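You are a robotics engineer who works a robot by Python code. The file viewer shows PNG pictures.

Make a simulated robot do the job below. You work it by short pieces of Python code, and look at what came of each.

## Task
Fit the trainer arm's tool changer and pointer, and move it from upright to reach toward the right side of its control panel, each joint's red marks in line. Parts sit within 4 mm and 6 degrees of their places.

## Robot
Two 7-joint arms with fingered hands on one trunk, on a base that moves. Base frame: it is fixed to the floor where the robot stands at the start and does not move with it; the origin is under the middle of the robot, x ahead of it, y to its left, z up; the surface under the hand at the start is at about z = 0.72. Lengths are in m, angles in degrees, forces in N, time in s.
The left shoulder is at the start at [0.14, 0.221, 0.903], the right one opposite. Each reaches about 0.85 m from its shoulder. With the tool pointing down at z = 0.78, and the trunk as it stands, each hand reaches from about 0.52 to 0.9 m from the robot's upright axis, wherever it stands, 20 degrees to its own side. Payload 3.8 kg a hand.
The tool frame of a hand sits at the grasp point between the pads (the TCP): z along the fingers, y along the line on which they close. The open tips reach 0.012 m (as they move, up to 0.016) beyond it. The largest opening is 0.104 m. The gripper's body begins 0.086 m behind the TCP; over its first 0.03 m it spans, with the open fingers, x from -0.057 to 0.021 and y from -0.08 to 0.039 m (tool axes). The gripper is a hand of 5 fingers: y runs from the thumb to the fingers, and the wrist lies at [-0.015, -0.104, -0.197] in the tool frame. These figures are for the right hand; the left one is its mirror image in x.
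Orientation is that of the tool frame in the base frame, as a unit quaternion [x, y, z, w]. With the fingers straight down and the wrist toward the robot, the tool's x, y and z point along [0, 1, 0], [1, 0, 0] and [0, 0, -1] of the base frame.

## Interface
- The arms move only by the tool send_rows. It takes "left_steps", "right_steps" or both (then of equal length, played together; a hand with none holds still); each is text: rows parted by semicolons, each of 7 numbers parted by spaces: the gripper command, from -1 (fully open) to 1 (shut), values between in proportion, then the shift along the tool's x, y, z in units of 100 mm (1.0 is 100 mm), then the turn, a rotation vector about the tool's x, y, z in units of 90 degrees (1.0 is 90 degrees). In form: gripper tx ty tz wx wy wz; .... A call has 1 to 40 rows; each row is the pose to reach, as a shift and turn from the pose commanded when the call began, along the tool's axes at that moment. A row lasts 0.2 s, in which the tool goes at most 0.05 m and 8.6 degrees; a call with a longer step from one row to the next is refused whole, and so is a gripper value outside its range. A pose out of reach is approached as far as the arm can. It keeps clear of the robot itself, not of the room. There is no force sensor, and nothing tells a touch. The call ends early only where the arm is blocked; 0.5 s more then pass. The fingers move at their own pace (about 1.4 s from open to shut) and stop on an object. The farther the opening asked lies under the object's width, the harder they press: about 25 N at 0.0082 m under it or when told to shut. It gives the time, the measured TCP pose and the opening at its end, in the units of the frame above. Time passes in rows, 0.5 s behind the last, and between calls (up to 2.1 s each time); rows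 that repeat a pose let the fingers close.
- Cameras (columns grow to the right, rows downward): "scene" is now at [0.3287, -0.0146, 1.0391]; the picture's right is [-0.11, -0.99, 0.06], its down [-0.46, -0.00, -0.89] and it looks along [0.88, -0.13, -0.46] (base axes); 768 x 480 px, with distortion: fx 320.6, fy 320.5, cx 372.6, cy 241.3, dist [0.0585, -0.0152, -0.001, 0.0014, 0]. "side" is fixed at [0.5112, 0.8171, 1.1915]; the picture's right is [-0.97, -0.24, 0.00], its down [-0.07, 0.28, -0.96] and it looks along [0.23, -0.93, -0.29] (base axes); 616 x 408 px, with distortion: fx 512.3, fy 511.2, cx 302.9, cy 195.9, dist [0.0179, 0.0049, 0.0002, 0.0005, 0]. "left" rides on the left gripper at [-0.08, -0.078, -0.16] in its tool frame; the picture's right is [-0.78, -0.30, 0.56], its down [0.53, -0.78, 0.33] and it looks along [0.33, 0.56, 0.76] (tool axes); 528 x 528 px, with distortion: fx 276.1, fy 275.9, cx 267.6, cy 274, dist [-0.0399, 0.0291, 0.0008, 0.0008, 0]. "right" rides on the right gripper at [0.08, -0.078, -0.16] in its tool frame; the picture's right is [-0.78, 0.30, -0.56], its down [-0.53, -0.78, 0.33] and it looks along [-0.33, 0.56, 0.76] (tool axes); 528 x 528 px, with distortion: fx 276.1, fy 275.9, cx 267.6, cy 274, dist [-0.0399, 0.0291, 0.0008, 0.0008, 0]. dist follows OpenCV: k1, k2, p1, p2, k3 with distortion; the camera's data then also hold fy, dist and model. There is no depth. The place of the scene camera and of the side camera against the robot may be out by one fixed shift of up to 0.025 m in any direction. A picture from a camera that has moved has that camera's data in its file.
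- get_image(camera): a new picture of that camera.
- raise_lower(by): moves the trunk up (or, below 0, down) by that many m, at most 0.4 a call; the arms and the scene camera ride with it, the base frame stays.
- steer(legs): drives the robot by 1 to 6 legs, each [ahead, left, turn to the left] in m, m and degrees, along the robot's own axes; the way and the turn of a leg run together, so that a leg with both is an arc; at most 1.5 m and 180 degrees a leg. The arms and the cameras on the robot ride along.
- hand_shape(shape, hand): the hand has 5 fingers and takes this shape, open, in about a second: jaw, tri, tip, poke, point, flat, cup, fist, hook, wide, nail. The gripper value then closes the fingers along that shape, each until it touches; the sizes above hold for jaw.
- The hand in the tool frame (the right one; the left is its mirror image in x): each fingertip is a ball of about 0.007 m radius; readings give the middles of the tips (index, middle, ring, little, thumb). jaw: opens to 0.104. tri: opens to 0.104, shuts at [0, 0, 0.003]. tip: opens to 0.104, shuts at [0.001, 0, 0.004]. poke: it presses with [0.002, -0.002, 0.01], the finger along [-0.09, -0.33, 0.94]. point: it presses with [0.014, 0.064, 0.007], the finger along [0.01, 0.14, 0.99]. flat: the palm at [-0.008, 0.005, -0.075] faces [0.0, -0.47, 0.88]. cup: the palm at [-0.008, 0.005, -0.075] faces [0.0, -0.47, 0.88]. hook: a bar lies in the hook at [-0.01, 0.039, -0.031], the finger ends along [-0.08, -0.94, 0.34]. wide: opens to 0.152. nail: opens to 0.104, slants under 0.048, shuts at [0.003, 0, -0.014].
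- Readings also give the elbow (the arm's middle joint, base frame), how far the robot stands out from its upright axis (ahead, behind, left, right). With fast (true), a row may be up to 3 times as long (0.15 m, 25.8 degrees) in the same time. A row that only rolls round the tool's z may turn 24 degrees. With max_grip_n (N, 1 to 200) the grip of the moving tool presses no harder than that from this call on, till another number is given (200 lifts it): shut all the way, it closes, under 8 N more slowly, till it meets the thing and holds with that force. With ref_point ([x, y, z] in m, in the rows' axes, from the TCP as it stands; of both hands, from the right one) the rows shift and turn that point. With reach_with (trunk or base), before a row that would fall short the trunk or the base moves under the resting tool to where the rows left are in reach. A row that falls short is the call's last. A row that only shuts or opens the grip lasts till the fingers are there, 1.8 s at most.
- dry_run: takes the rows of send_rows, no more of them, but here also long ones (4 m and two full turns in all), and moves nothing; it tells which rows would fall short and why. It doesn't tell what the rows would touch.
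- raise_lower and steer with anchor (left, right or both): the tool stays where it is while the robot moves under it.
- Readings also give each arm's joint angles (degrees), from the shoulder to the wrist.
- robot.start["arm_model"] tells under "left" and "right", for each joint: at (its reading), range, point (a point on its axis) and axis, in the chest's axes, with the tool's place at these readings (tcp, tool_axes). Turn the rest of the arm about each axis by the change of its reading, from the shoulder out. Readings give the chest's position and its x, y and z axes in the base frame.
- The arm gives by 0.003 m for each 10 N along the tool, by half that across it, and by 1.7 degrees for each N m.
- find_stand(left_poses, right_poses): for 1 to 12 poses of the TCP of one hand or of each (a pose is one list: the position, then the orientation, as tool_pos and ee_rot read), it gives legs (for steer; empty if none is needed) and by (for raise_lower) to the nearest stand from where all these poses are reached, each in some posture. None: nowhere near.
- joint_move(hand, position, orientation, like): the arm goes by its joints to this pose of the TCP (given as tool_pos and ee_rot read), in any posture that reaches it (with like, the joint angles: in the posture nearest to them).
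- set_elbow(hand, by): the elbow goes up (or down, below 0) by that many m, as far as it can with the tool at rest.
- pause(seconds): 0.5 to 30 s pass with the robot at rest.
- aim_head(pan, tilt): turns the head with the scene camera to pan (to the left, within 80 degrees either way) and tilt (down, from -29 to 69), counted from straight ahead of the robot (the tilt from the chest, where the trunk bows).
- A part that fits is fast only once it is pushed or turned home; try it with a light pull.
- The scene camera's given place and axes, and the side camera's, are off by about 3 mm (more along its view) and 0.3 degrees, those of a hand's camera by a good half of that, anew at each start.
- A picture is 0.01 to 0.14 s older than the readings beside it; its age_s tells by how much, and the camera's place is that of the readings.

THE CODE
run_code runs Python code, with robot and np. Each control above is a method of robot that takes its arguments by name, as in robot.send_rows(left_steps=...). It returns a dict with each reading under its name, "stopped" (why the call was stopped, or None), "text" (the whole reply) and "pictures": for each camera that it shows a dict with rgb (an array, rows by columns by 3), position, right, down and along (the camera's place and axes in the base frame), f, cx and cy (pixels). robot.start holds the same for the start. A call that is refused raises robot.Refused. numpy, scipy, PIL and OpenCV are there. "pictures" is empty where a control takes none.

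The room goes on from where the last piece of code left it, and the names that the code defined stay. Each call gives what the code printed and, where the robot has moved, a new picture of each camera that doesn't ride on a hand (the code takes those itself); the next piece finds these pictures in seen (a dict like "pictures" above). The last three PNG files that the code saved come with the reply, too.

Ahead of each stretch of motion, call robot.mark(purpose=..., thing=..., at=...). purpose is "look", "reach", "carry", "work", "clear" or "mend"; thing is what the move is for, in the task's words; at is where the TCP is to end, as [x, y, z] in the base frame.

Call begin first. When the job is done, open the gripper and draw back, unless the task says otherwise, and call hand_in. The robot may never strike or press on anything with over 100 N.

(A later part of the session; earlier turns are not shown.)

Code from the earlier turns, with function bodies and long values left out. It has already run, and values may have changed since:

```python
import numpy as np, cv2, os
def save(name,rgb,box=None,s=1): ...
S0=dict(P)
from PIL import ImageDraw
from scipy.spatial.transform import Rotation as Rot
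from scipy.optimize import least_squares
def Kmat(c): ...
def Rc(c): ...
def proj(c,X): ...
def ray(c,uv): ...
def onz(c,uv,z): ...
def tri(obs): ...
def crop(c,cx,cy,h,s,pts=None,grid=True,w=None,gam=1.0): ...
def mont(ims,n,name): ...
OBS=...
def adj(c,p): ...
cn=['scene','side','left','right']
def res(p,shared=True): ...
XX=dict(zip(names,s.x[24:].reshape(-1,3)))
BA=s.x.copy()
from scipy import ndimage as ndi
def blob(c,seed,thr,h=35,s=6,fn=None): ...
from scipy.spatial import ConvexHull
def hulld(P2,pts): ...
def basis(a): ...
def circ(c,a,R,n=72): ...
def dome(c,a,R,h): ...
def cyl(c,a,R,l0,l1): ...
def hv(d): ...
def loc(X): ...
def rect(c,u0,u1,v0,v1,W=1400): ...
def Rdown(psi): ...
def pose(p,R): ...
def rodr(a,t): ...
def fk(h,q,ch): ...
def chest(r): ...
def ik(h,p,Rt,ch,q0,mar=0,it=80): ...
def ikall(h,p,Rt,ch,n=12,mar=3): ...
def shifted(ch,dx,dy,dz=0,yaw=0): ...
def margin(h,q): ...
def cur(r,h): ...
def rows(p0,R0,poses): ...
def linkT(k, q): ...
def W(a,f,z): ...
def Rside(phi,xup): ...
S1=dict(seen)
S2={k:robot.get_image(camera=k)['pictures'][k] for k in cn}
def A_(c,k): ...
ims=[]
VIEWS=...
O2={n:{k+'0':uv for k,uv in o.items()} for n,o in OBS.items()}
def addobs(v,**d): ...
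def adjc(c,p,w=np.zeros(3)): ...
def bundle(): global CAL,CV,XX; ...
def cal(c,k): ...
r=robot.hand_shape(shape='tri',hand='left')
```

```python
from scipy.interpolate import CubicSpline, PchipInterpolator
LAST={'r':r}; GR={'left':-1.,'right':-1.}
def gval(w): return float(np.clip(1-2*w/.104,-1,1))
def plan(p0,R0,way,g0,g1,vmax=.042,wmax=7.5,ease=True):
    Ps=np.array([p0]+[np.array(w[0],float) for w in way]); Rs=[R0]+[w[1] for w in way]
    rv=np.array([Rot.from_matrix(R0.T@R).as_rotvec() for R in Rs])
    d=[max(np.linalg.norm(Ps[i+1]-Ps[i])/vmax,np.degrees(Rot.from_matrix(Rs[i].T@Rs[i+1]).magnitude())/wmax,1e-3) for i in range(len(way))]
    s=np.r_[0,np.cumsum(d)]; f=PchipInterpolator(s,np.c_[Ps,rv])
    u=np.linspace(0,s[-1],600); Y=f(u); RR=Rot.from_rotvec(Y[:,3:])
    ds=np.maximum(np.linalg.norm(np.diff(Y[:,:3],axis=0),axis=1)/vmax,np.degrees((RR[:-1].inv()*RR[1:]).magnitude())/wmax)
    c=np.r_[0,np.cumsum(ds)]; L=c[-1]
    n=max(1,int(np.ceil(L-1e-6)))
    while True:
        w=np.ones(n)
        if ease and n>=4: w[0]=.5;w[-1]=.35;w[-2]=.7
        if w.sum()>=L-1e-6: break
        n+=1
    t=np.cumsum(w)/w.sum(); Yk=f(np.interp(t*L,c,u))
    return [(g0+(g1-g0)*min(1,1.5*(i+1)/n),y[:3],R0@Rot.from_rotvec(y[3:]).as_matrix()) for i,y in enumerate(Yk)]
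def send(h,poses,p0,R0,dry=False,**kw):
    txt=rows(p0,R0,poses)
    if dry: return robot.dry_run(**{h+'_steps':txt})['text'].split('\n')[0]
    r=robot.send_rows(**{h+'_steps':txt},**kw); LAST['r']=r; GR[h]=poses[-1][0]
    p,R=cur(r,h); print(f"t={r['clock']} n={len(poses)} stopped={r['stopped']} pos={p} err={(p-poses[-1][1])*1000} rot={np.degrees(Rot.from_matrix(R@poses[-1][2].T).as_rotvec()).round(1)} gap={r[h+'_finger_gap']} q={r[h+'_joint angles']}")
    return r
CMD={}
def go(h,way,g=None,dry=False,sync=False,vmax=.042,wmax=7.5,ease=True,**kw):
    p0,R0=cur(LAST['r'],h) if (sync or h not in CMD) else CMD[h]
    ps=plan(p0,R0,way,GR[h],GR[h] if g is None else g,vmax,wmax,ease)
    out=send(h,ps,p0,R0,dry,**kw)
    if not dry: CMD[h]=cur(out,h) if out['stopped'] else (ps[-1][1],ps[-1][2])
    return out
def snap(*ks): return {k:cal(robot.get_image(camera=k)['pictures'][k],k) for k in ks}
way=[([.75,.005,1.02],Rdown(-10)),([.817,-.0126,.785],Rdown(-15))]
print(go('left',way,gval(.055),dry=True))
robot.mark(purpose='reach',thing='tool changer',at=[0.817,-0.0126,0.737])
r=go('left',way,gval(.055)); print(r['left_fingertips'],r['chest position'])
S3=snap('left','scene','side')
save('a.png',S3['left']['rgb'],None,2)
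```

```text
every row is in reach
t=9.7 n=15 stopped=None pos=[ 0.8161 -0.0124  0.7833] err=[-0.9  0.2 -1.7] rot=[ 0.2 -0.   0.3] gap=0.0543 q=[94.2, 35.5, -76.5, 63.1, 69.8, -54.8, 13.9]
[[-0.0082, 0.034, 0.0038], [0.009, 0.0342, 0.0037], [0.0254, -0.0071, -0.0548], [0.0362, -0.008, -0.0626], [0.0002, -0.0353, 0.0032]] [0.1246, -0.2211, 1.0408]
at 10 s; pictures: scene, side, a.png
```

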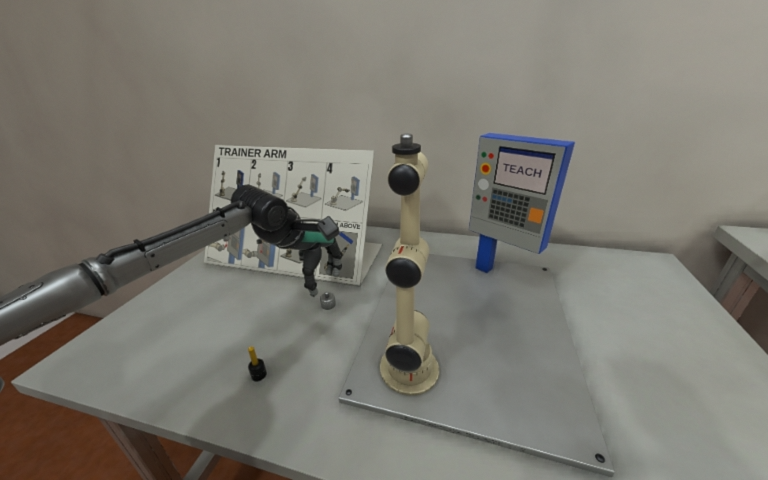

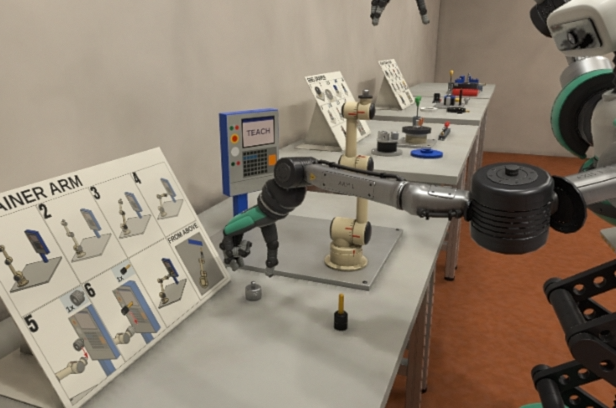

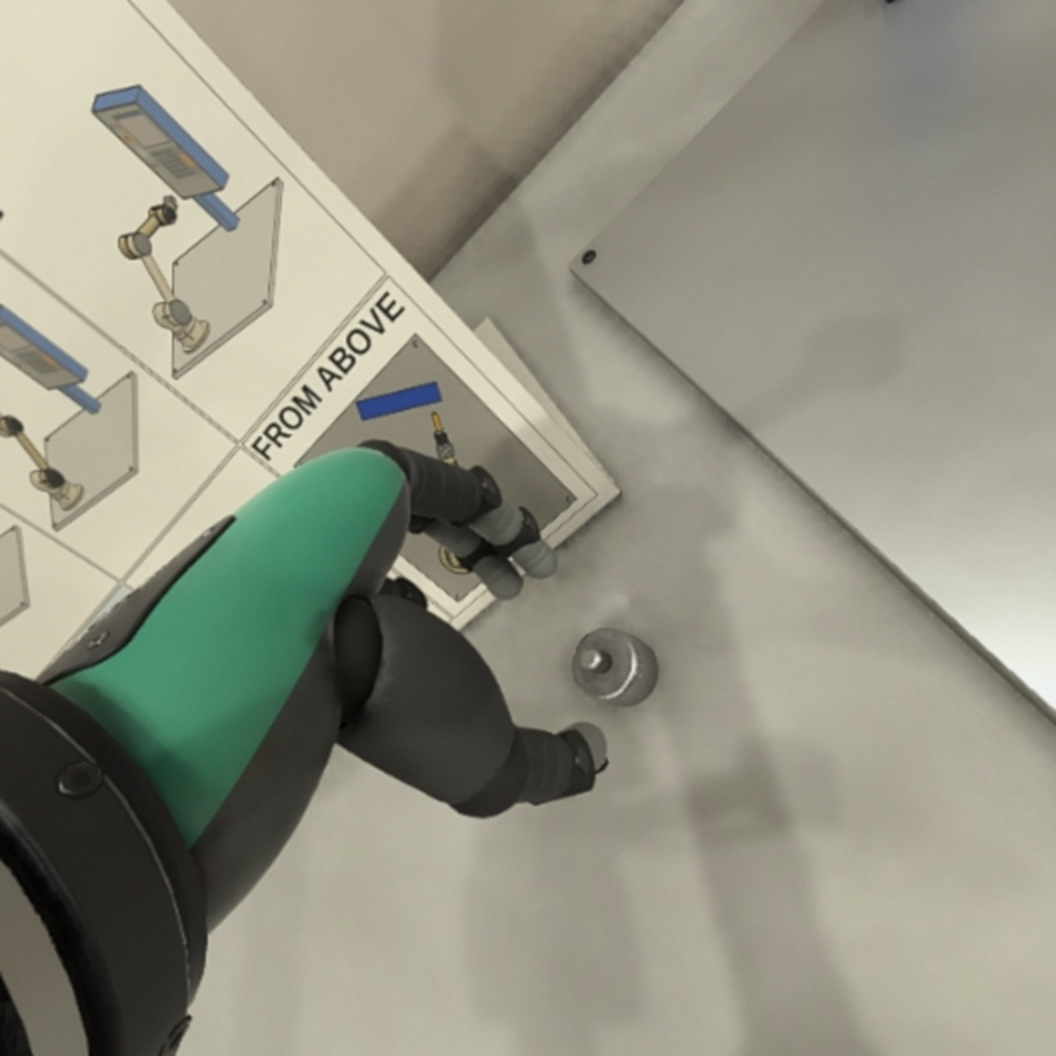

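```python
Z=np.array([0,0,1.])
def tips(r,h): p,R=cur(r,h); return p+np.array(r[h+'_fingertips'])@R.T
c=S3['left']; x=XX['chg']
M=np.vstack([circ([x[0],x[1],.7215],Z,.0145,40),circ([x[0],x[1],.7425],Z,.0145,40),circ(x,Z,.004,16),tips(r,'left')])
mont([crop(c,295,335,55,8,proj(c,M)),crop(c,307,334,27,16)],2,'a.png')
print(proj(c,XX['sFL']),proj(c,XX['shBR']))
mont([crop(c,294,128,15,10,proj(c,XX['sFL'])),crop(c,310,246,15,10,proj(c,XX['shBR']))],2,'b.png')
```

```text
[[292.5416 129.4831]] [[308.0716 246.3255]]
at 10 s; pictures: a.png, b.png
```

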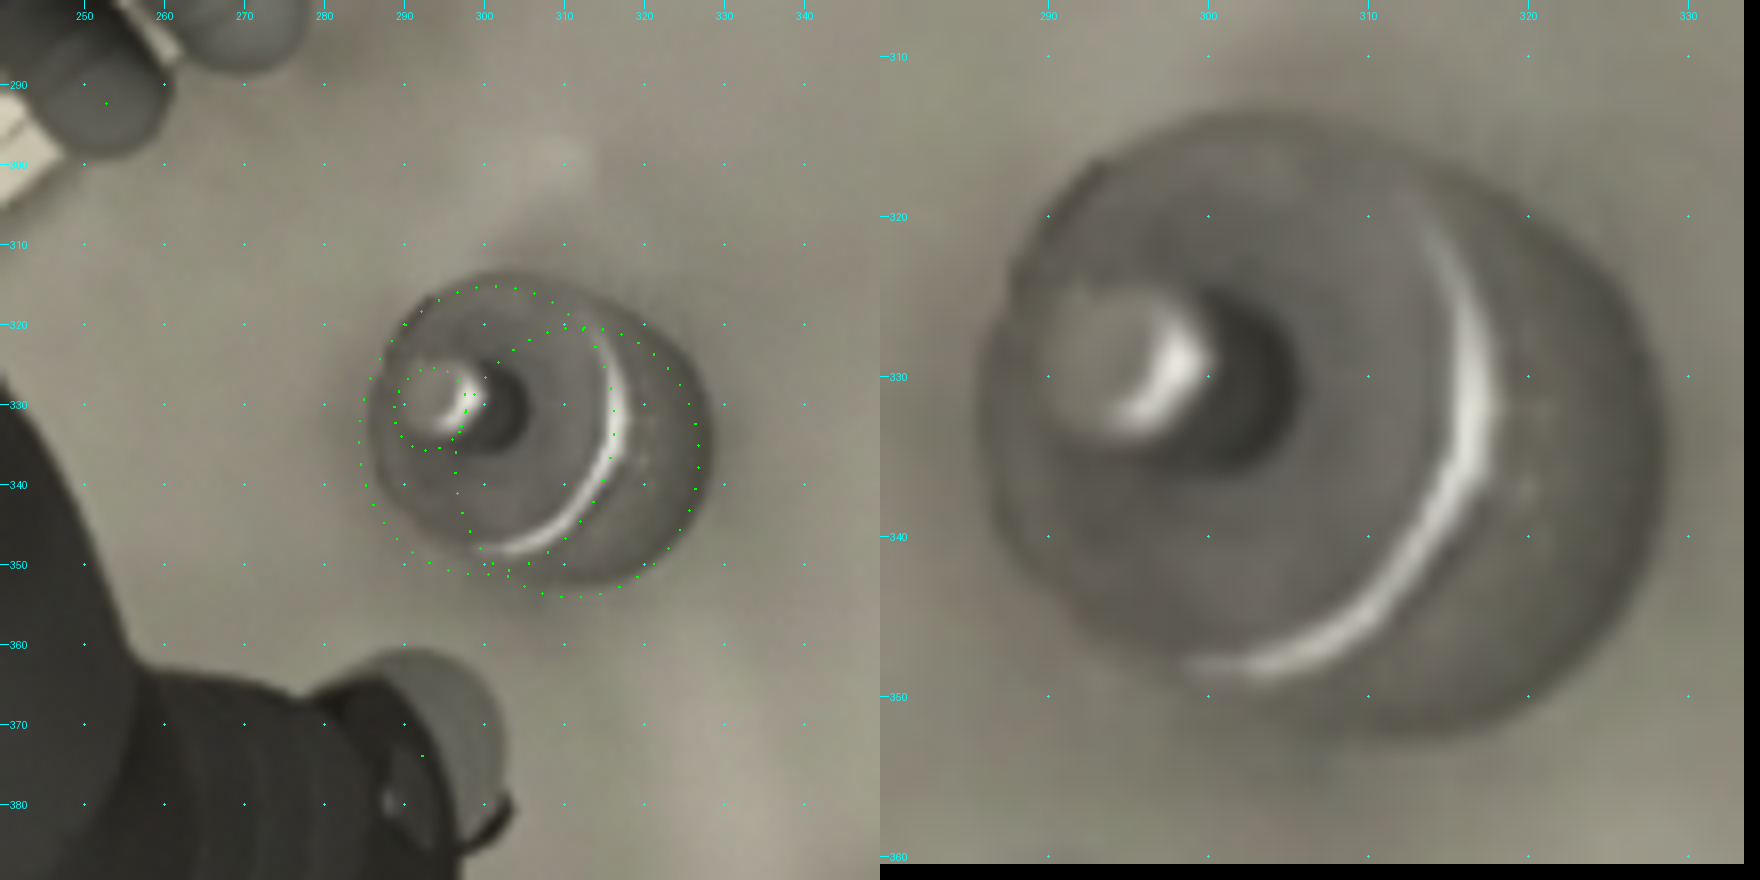

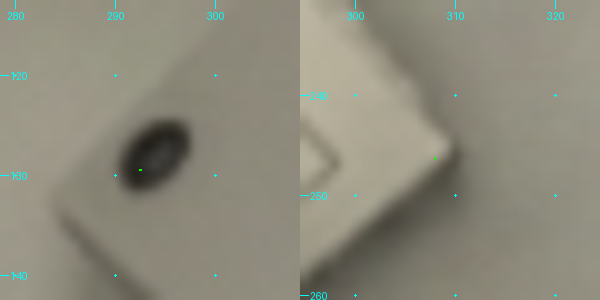

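```python
VIEWS['left3']=('left',robot.get_image(camera='left')['pictures']['left'])
addobs('left3',sFL=(293.9,128),shBR=(310,245.3),chg=(293.9,329.1))
bundle()
x=XX['chg']; tgt=np.array([x[0],x[1],x[2]-0.0150])
p,R=cur(LAST['r'],'left'); off=CMD['left'][0]-p
print(tgt,off)
```

```text
scene [0.0026 0.0045 0.0069] [-0.0289  0.4969  0.0505]
side [-0.0016  0.0072  0.008 ] [ 0.025   0.1271 -0.0397]
left [0.0004 0.0014 0.0002] [-0.0042 -0.0151  0.0446]
right [ 0.0008  0.0002 -0.0013] [ 0.0157 -0.0265 -0.0436]
scene world shift [ 0.0039 -0.0069 -0.0066] cost 24.3123881147457
sNL [ 0.6179 -0.1046  0.7335] 0.4
sNR [ 0.5767 -0.4176  0.7335] 0.2
sFL [ 1.0156 -0.1565  0.7335] 0.2
sFR [ 0.9744 -0.4691  0.7335] 0.2
chg [ 0.8164 -0.0138  0.7534] 0.5
ptr [0.6383 0.0501 0.782 ] 0.2
flg [ 0.6388 -0.1859  1.0963] 0.2
shTL [1.0868 0.3294 0.9867] 0.2
shTR [ 1.0307 -0.0878  0.9864] 0.3
shBR [ 0.8826 -0.0684  0.7261] 0.7
pTL [ 0.9733 -0.2997  1.0228] 0.5
pTR [ 0.8842 -0.4159  1.0225] 0.3
pBL [ 0.9743 -0.3011  0.8261] 0.3
pBR [ 0.8833 -0.4157  0.8265] 0.1
[ 0.8164 -0.0138  0.7384] [ 0.0009 -0.0002  0.0017]
at 10 s; pictures: none, as the robot has not moved
```

```python
def grip(h,g,**kw):
    p0,R0=CMD[h]; return send(h,[(g,p0,R0)],p0,R0,**kw)
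robot.mark(purpose='reach',thing='tool changer',at=list(map(float,tgt)))
r=go('left',[(tgt+off*[1,1,.6],Rdown(-15))],vmax=.02)
r=grip('left',1,max_grip_n=25); print(r['left_fingertips'])
S4=snap('left','scene','side'); r4=r
mont([crop(S4['left'],280,335,55,8),crop(S4['side'],253,285,27,16)],2,'a.png')
```

```text
t=10.9 n=3 stopped=None pos=[ 0.8163 -0.0136  0.7384] err=[-0.9724  0.3859 -1.0437] rot=[0.  0.2 0.3] gap=0.0543 q=[90.0, 34.0, -76.8, 60.6, 68.0, -50.4, 13.7]
t=12.6 n=1 stopped=None pos=[ 0.8164 -0.0135  0.7387] err=[-0.8724  0.4859 -0.7437] rot=[ 0.2 -0.   0.3] gap=0.0218 q=[90.0, 34.0, -76.8, 60.6, 68.0, -50.4, 13.7]
[[-0.0092, 0.0163, 0.0043], [0.0086, 0.0169, 0.0031], [0.0255, -0.0075, -0.057], [0.0366, -0.0078, -0.0626], [0.0005, -0.0198, 0.003]]
at 13 s; pictures: scene, side, a.png
```

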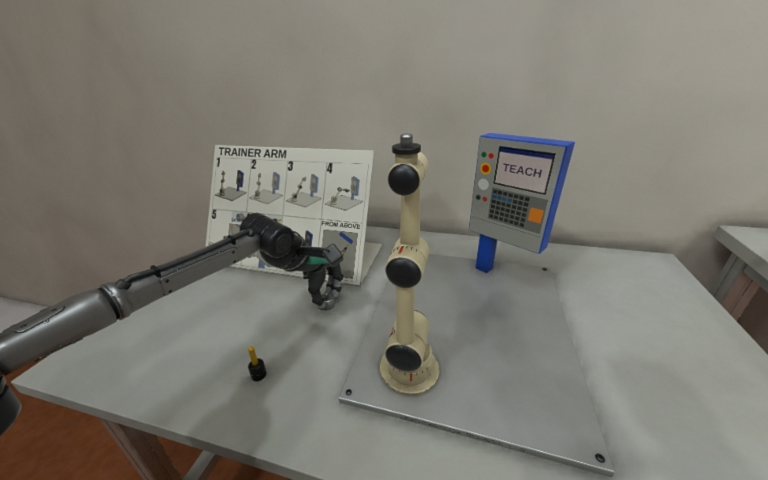

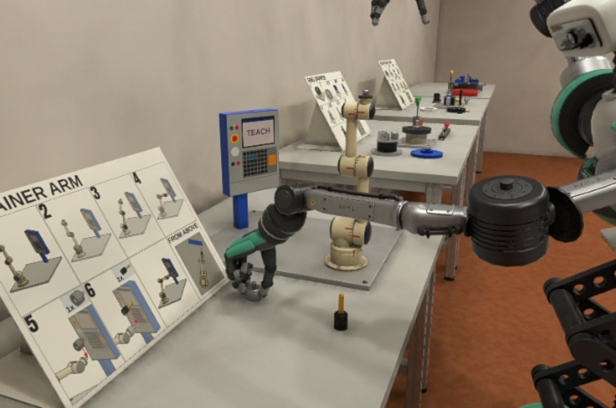

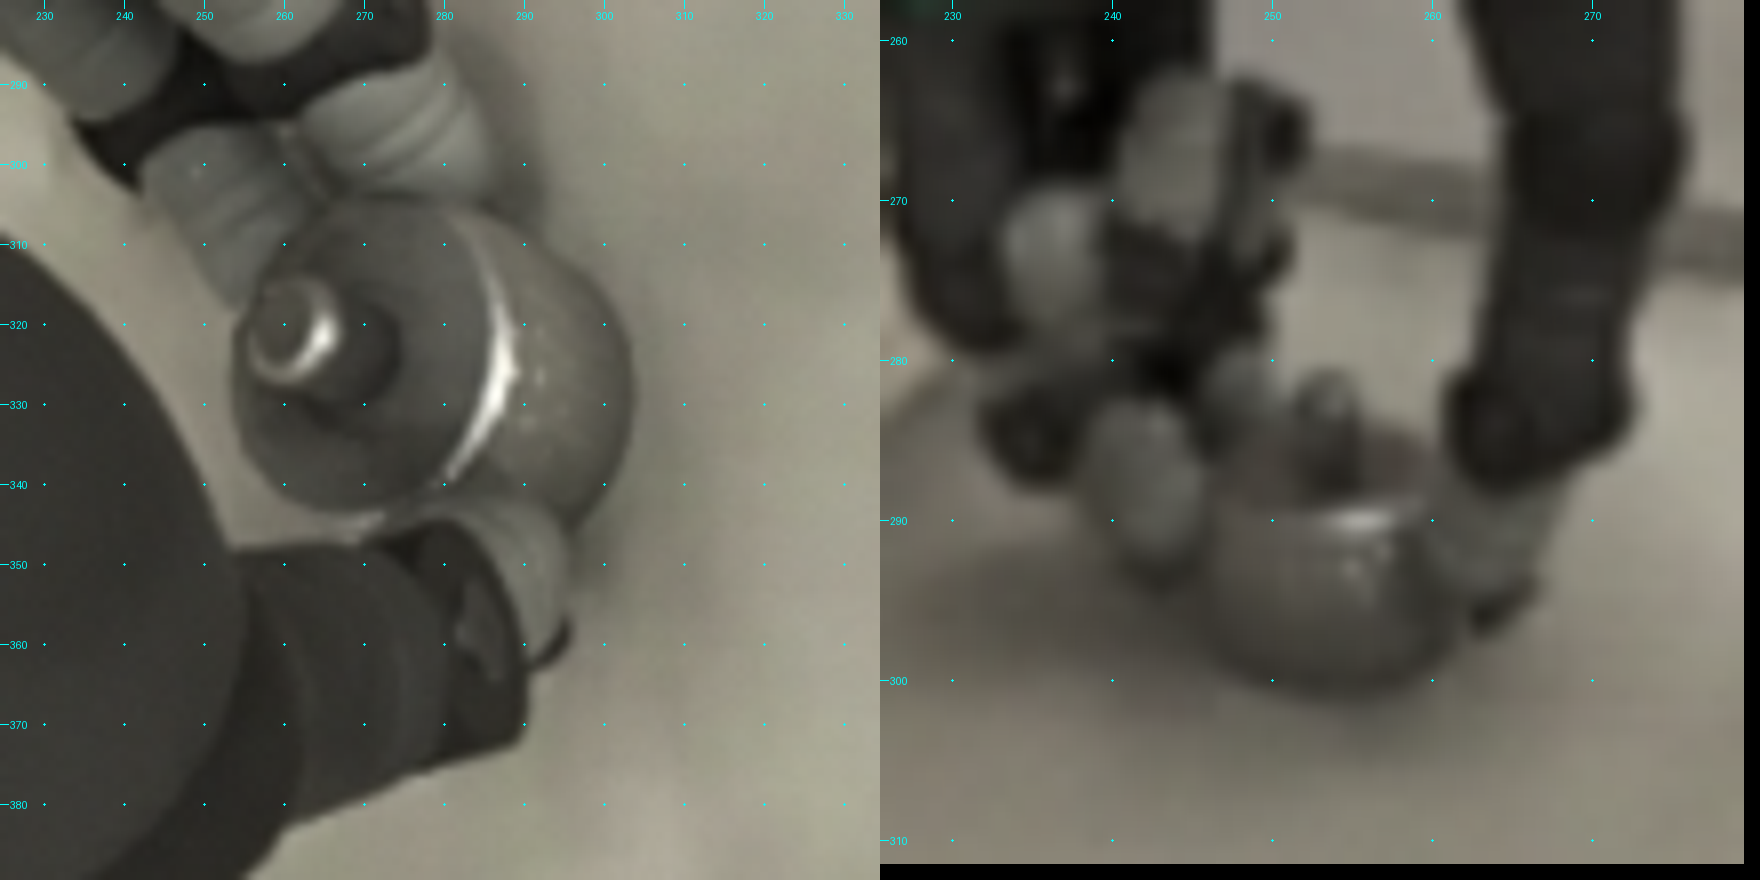

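```python
f=XX['flg']
way=[([.812,-.012,.80],Rdown(-15)),([.76,-.02,1.04],Rdown(-18)),([.70,-.09,1.145],Rdown(-22)),([f[0],f[1],1.148],Rdown(-25))]
print(go('left',way,dry=True))
robot.mark(purpose='carry',thing='tool changer',at=[float(f[0]),float(f[1]),1.102])
r=go('left',way); print(r['left_fingertips'],r['chest position'])
RAW={k:robot.get_image(camera=k)['pictures'][k] for k in('left','scene','side')}; S5={k:cal(v,k) for k,v in RAW.items()}; r5=r
mont([crop(S5['left'],300,335,55,8,proj(S5['left'],f)),crop(S5['scene'],405,115,44,10,proj(S5['scene'],f)),crop(S5['side'],365,80,27,16,proj(S5['side'],f))],2,'a.png')
```

```text
every row is in reach
t=16.3 n=15 stopped=None pos=[ 0.639  -0.1868  1.1497] err=[ 0.1796 -0.8879  1.7   ] rot=[0.  0.  0.1] gap=0.0189 q=[129.4, 24.1, -66.1, 78.8, 84.9, -94.9, 31.6]
[[-0.0075, 0.0161, 0.0042], [0.0099, 0.0155, 0.0048], [0.0244, -0.0052, -0.0665], [0.0364, -0.0059, -0.0703], [0.0005, -0.0198, 0.003]] [0.1254, -0.2211, 1.0426]
at 16 s; pictures: scene, side, a.png
```

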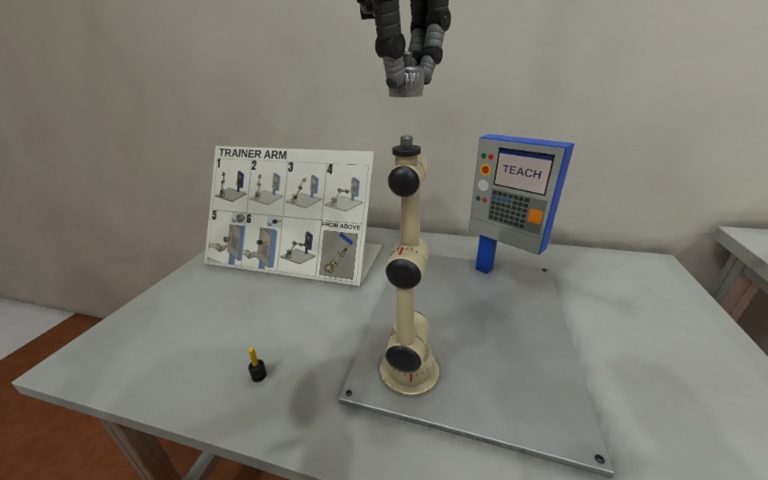

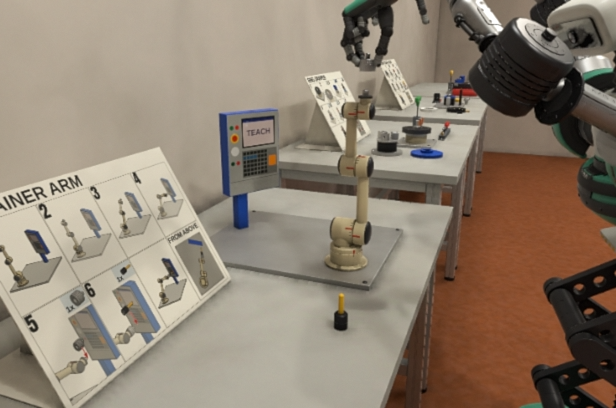

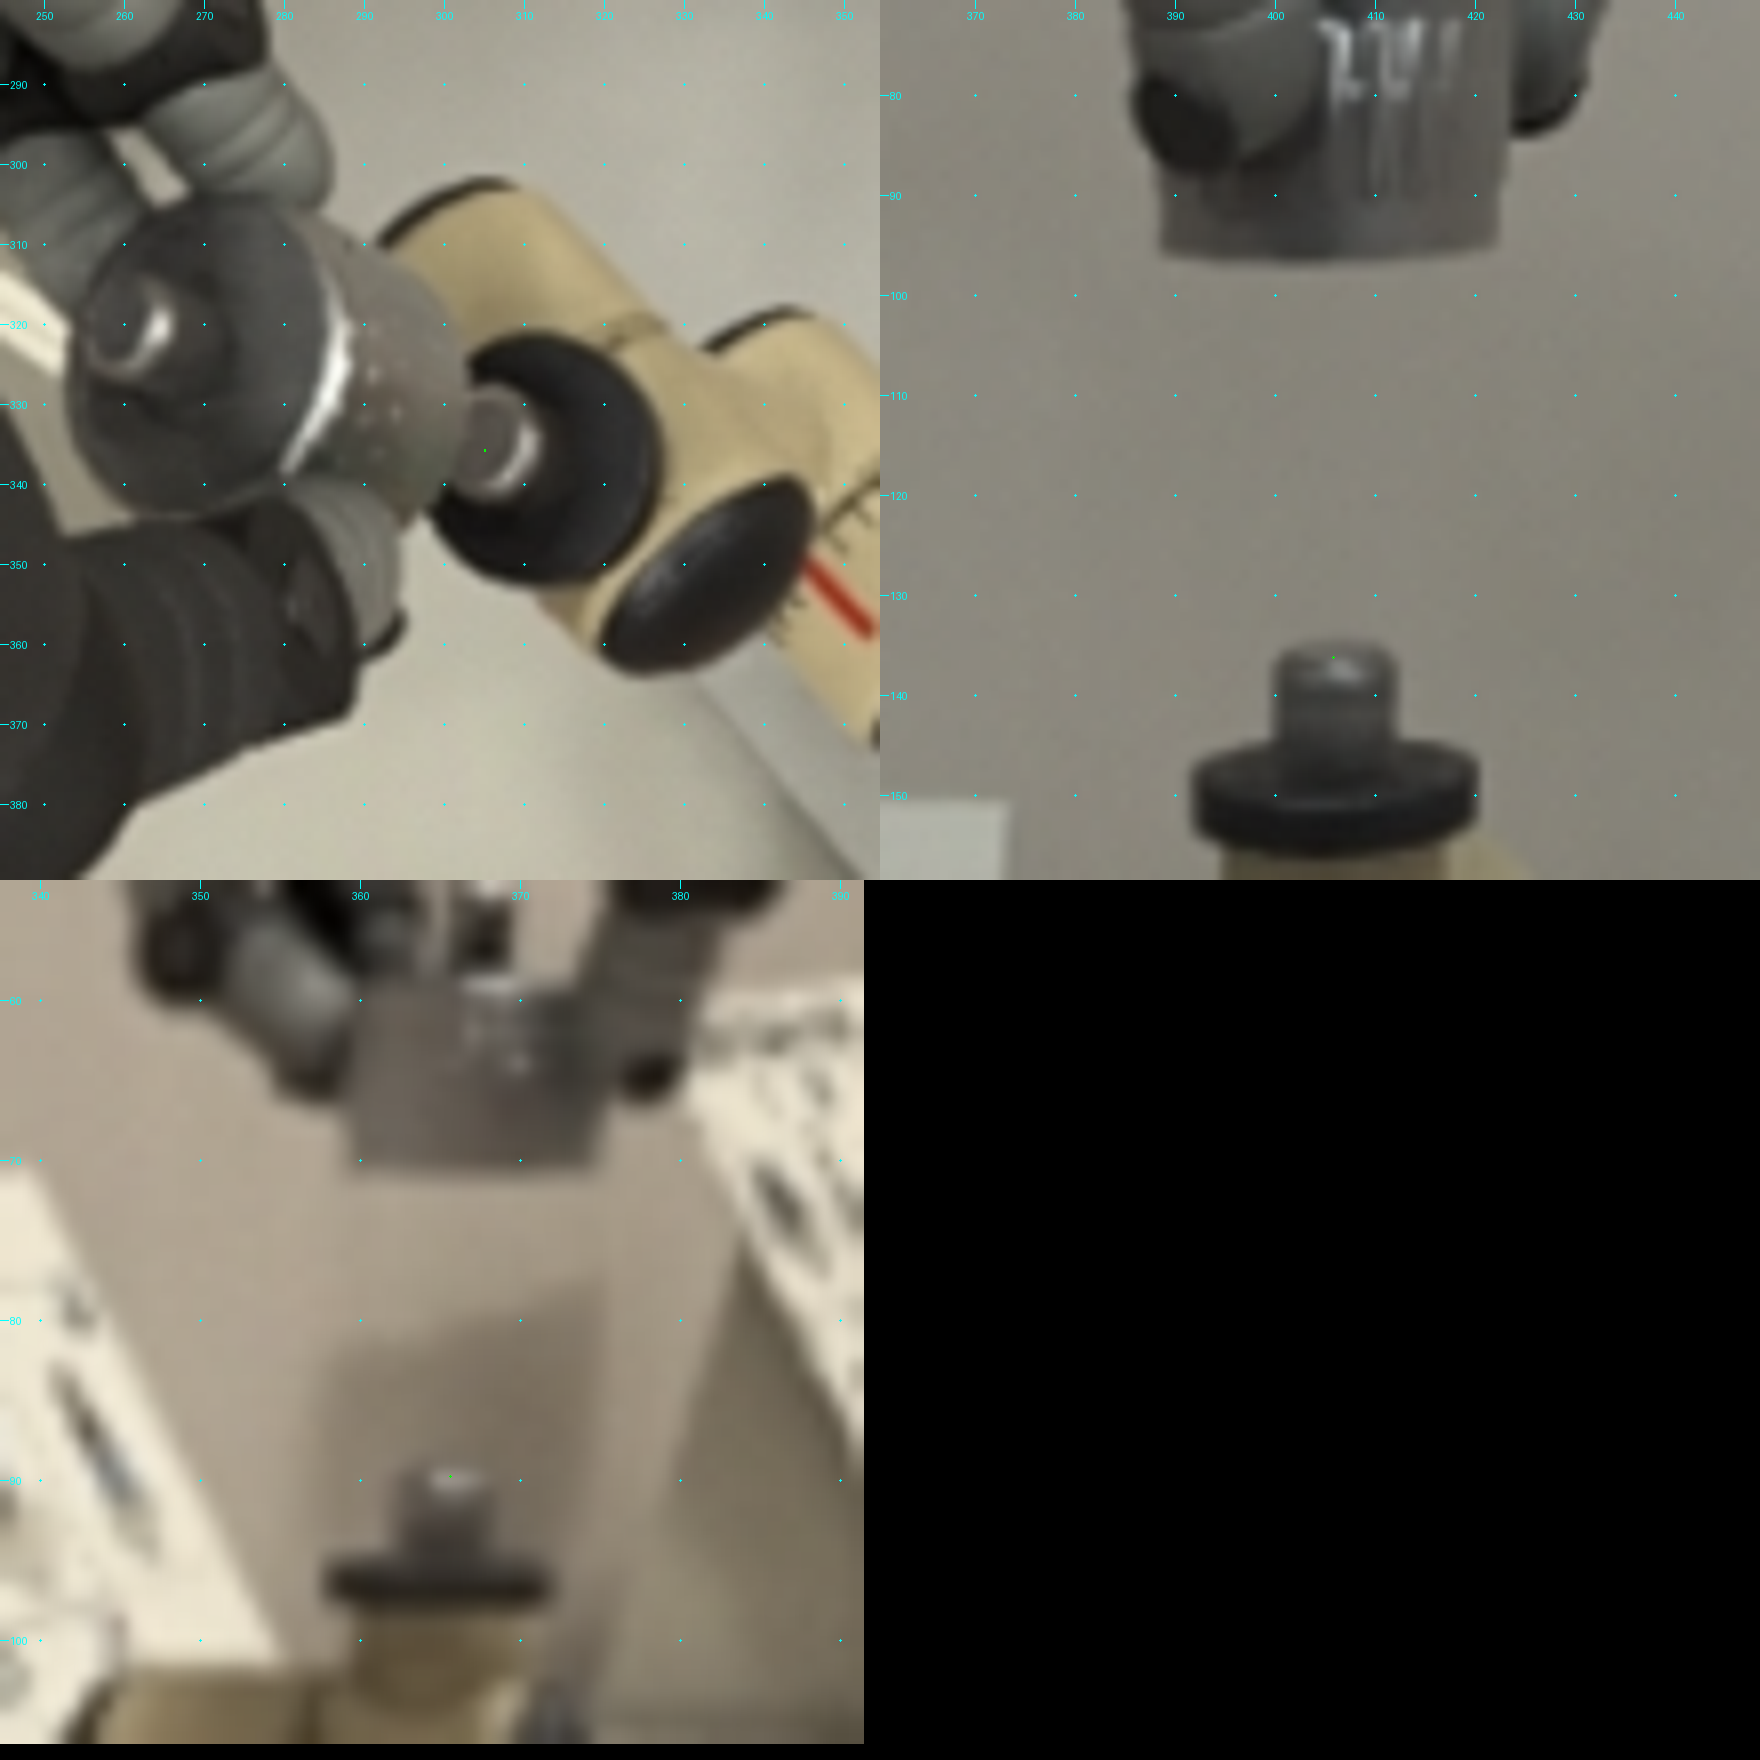

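```python
def hullpts(P2,step=1.5):
    h=ConvexHull(P2); V=P2[h.vertices]; V=np.vstack([V,V[:1]]); s=np.r_[0,np.cumsum(np.linalg.norm(np.diff(V,axis=0),axis=1))]
    u=np.arange(0,s[-1],step); f=lambda u:np.c_[np.interp(u%s[-1],s,V[:,0]),np.interp(u%s[-1],s,V[:,1])]
    T=f(u+.7)-f(u-.7); T/=np.linalg.norm(T,axis=1)[:,None]; return f(u),np.c_[T[:,1],-T[:,0]]
def edges(c,pts,nr,rng_=2.0,thr=5):
    img=c['rgb'].astype(float); t=np.arange(-rng_-1,rng_+1.01,.1); out=[]
    if '_sp' not in c: c['_sp']=[ndi.spline_filter(img[...,k],3) for k in range(3)]
    for p,n in zip(pts,nr):
        tg=np.array([-n[1],n[0]])
        pr=sum(np.array([ndi.map_coordinates(c['_sp'][k],(p+o*tg+t[:,None]*n)[:,::-1].T,order=3,prefilter=False) for k in range(3)]) for o in(-.6,0,.6))/3
        g=np.linalg.norm(ndi.gaussian_filter1d(pr,3,axis=1,order=1),axis=0)*10/np.sqrt(3); g=g[10:-10]; i=g.argmax()
        if g[i]>thr and 0<i<len(g)-1: out.append(p+t[10+i]*n)
    return np.array(out).reshape(-1,2)
def fitsil(items,p0,xs,prior=None,iters=(2.5,1.5,1.2),show=None,sc_=12):
    # items: (cam, model(p)->3D pts, keep(pts2d,normals)->mask, weight)
    p=np.array(p0,float)
    for rg in iters:
        E=[]
        for c,m,keep,w in items:
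            a,n=hullpts(proj(c,m(p))); k=keep(a,n); E.append(edges(c,a[k],n[k],rg))
        def r(p): return np.concatenate([hulld(proj(c,m(p)),e)*w for (c,m,keep,w),e in zip(items,E) if len(e)]+([prior(p)] if prior else []))
        s=least_squares(r,p,x_scale=xs,loss='soft_l1',f_scale=.3); p=s.x
    if show:
        ims=[]
        for (c,m,keep,w),e in zip(items,E):
            a,n=hullpts(proj(c,m(p)),.7); hh=int(np.ptp(a,axis=0).max()/2+6); ctr=(a.max(0)+a.min(0))/2; s_=max(2,int(260/hh))
            im=crop(c,*ctr,hh,s_,a,grid=False); d=ImageDraw.Draw(im); x0=int(ctr[0]-hh);y0=int(ctr[1]-hh)
            for q in e: X=(q[0]-x0+.5)*s_;Y=(q[1]-y0+.5)*s_; d.ellipse([X-1.5,Y-1.5,X+1.5,Y+1.5],fill=(255,0,0))
            ims.append(im)
        mont(ims,3,show)
    return p,np.median(abs(s.fun))
def axis(p): a=np.array([p[3],p[4],1.]); return a/np.linalg.norm(a)
def chgM(p): return cyl(p[:3],axis(p),p[5],0,p[6])
def chgS(p): return cyl(p[:3],axis(p),p[7],p[6],p[8])
ang=lambda n:np.degrees(np.arctan2(n[:,1],n[:,0]))
L,Sc,Sd=S5['left'],S5['scene'],S5['side']
items=[(L,chgM,lambda a,n:~((a[:,1]>338)&(a[:,0]>268)&(a[:,0]<296)),1),(Sc,chgM,lambda a,n:(a[:,1]>88)|((a[:,0]>415)&(a[:,1]>70)),1),(Sd,chgM,lambda a,n:a[:,1]>67,1),
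(L,chgS,lambda a,n:np.ones(len(a),bool),.5),(Sc,chgS,lambda a,n:(a[:,1]<64)&(a[:,0]>405),.5)]
pc,e=fitsil(items,[.637,-.186,1.132,0,0,.015,.022,.004,.032],[.001]*3+[.02,.02]+[.001]*4,show='a.png'); print(pc,e)
def flM(p): return cyl(p[:3],Z,p[3],-p[4],0)
def flS(p): return cyl(p[:3],Z,p[5],0,p[6])
items=[(L,flM,lambda a,n:a[:,0]>305,1),(Sc,flM,lambda a,n:(abs(a[:,0]-406)>7)|(a[:,1]>152),1),(Sd,flM,lambda a,n:abs(a[:,0]-364.8)>4,1),(Sc,flS,lambda a,n:a[:,1]<143,1),(Sd,flS,lambda a,n:a[:,1]<94,1)]
pf,e=fitsil(items,[.6388,-.1859,1.085,.014,.005,.006,.011],[.001]*7,show='b.png'); print(pf,e)
```

```text
[ 0.6372 -0.1857  1.1314  0.0204 -0.0233  0.0149  0.0208  0.0042  0.0324] 0.16202160356777995
[ 0.6395 -0.1864  1.0857  0.0139  0.0046  0.0059  0.0104] 0.2008980615481306
at 16 s; pictures: a.png, b.png
```

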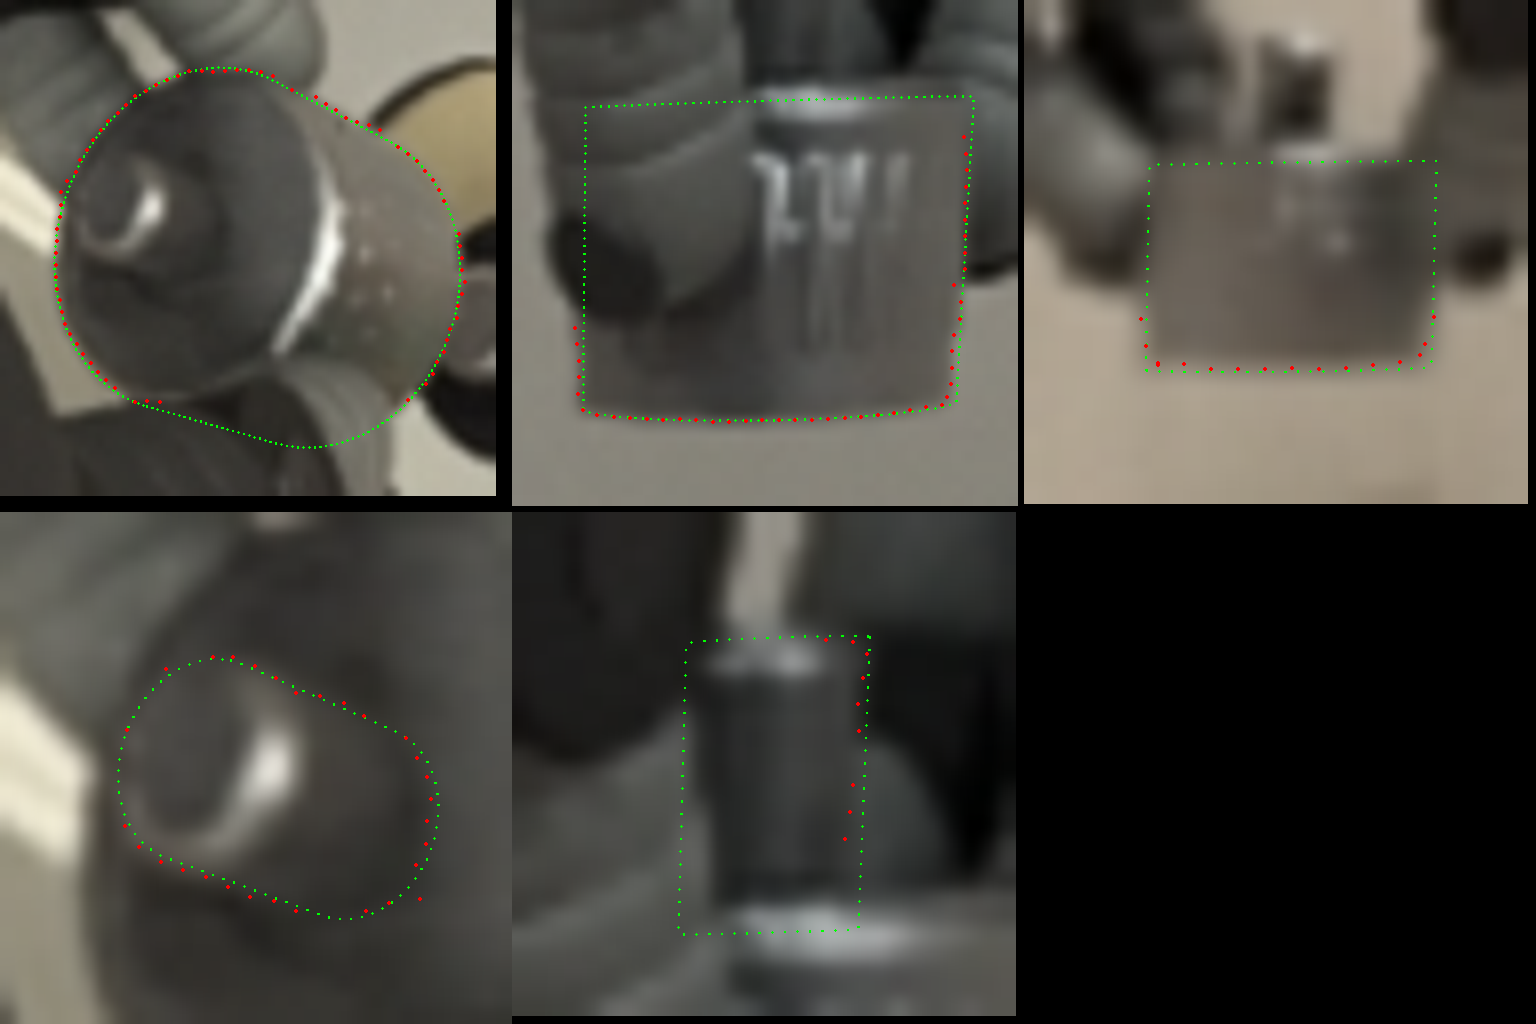

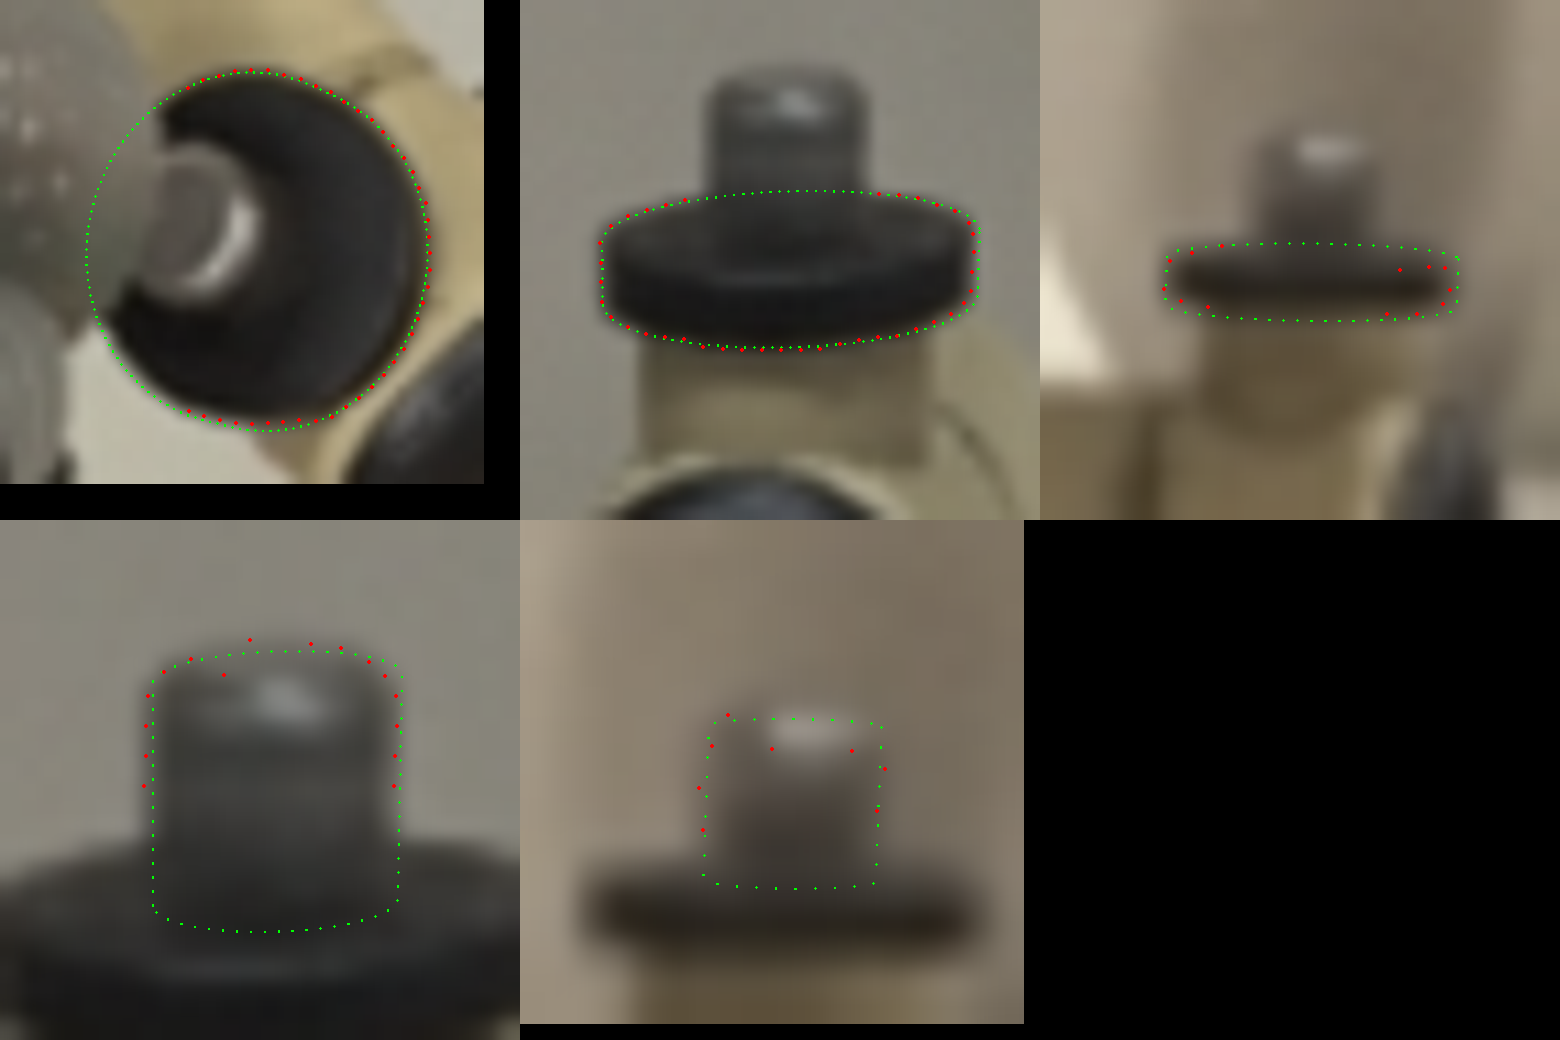

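```python
def about(h,c,Rw,d):
    p,R=CMD[h]; return (c+Rw@(p-c)+d,Rw@R)
robot.mark(purpose='carry',thing='tool changer',at=[0.641,-0.1875,1.104])
w=about('left',pc[:3],rodr([0,1,0],np.radians(-1)),np.array([.0023,-.0006,1.0985-pc[2]]))
r=go('left',[w],vmax=.018)
S6=snap('left','scene','side'); L,Sc,Sd=S6['left'],S6['scene'],S6['side']; r6=r
mont([crop(L,285,330,44,10),crop(Sc,405,130,36,12),crop(Sd,365,88,22,20)],2,'a.png')
```

```text
t=17.1 n=2 stopped=None pos=[ 0.642  -0.1876  1.1164] err=[ 1.1698 -1.0879  1.2655] rot=[-0.3  0.1  0.1] gap=0.0189 q=[125.1, 27.3, -66.6, 85.7, 82.6, -91.8, 34.3]
at 17 s; pictures: scene, side, a.png
```

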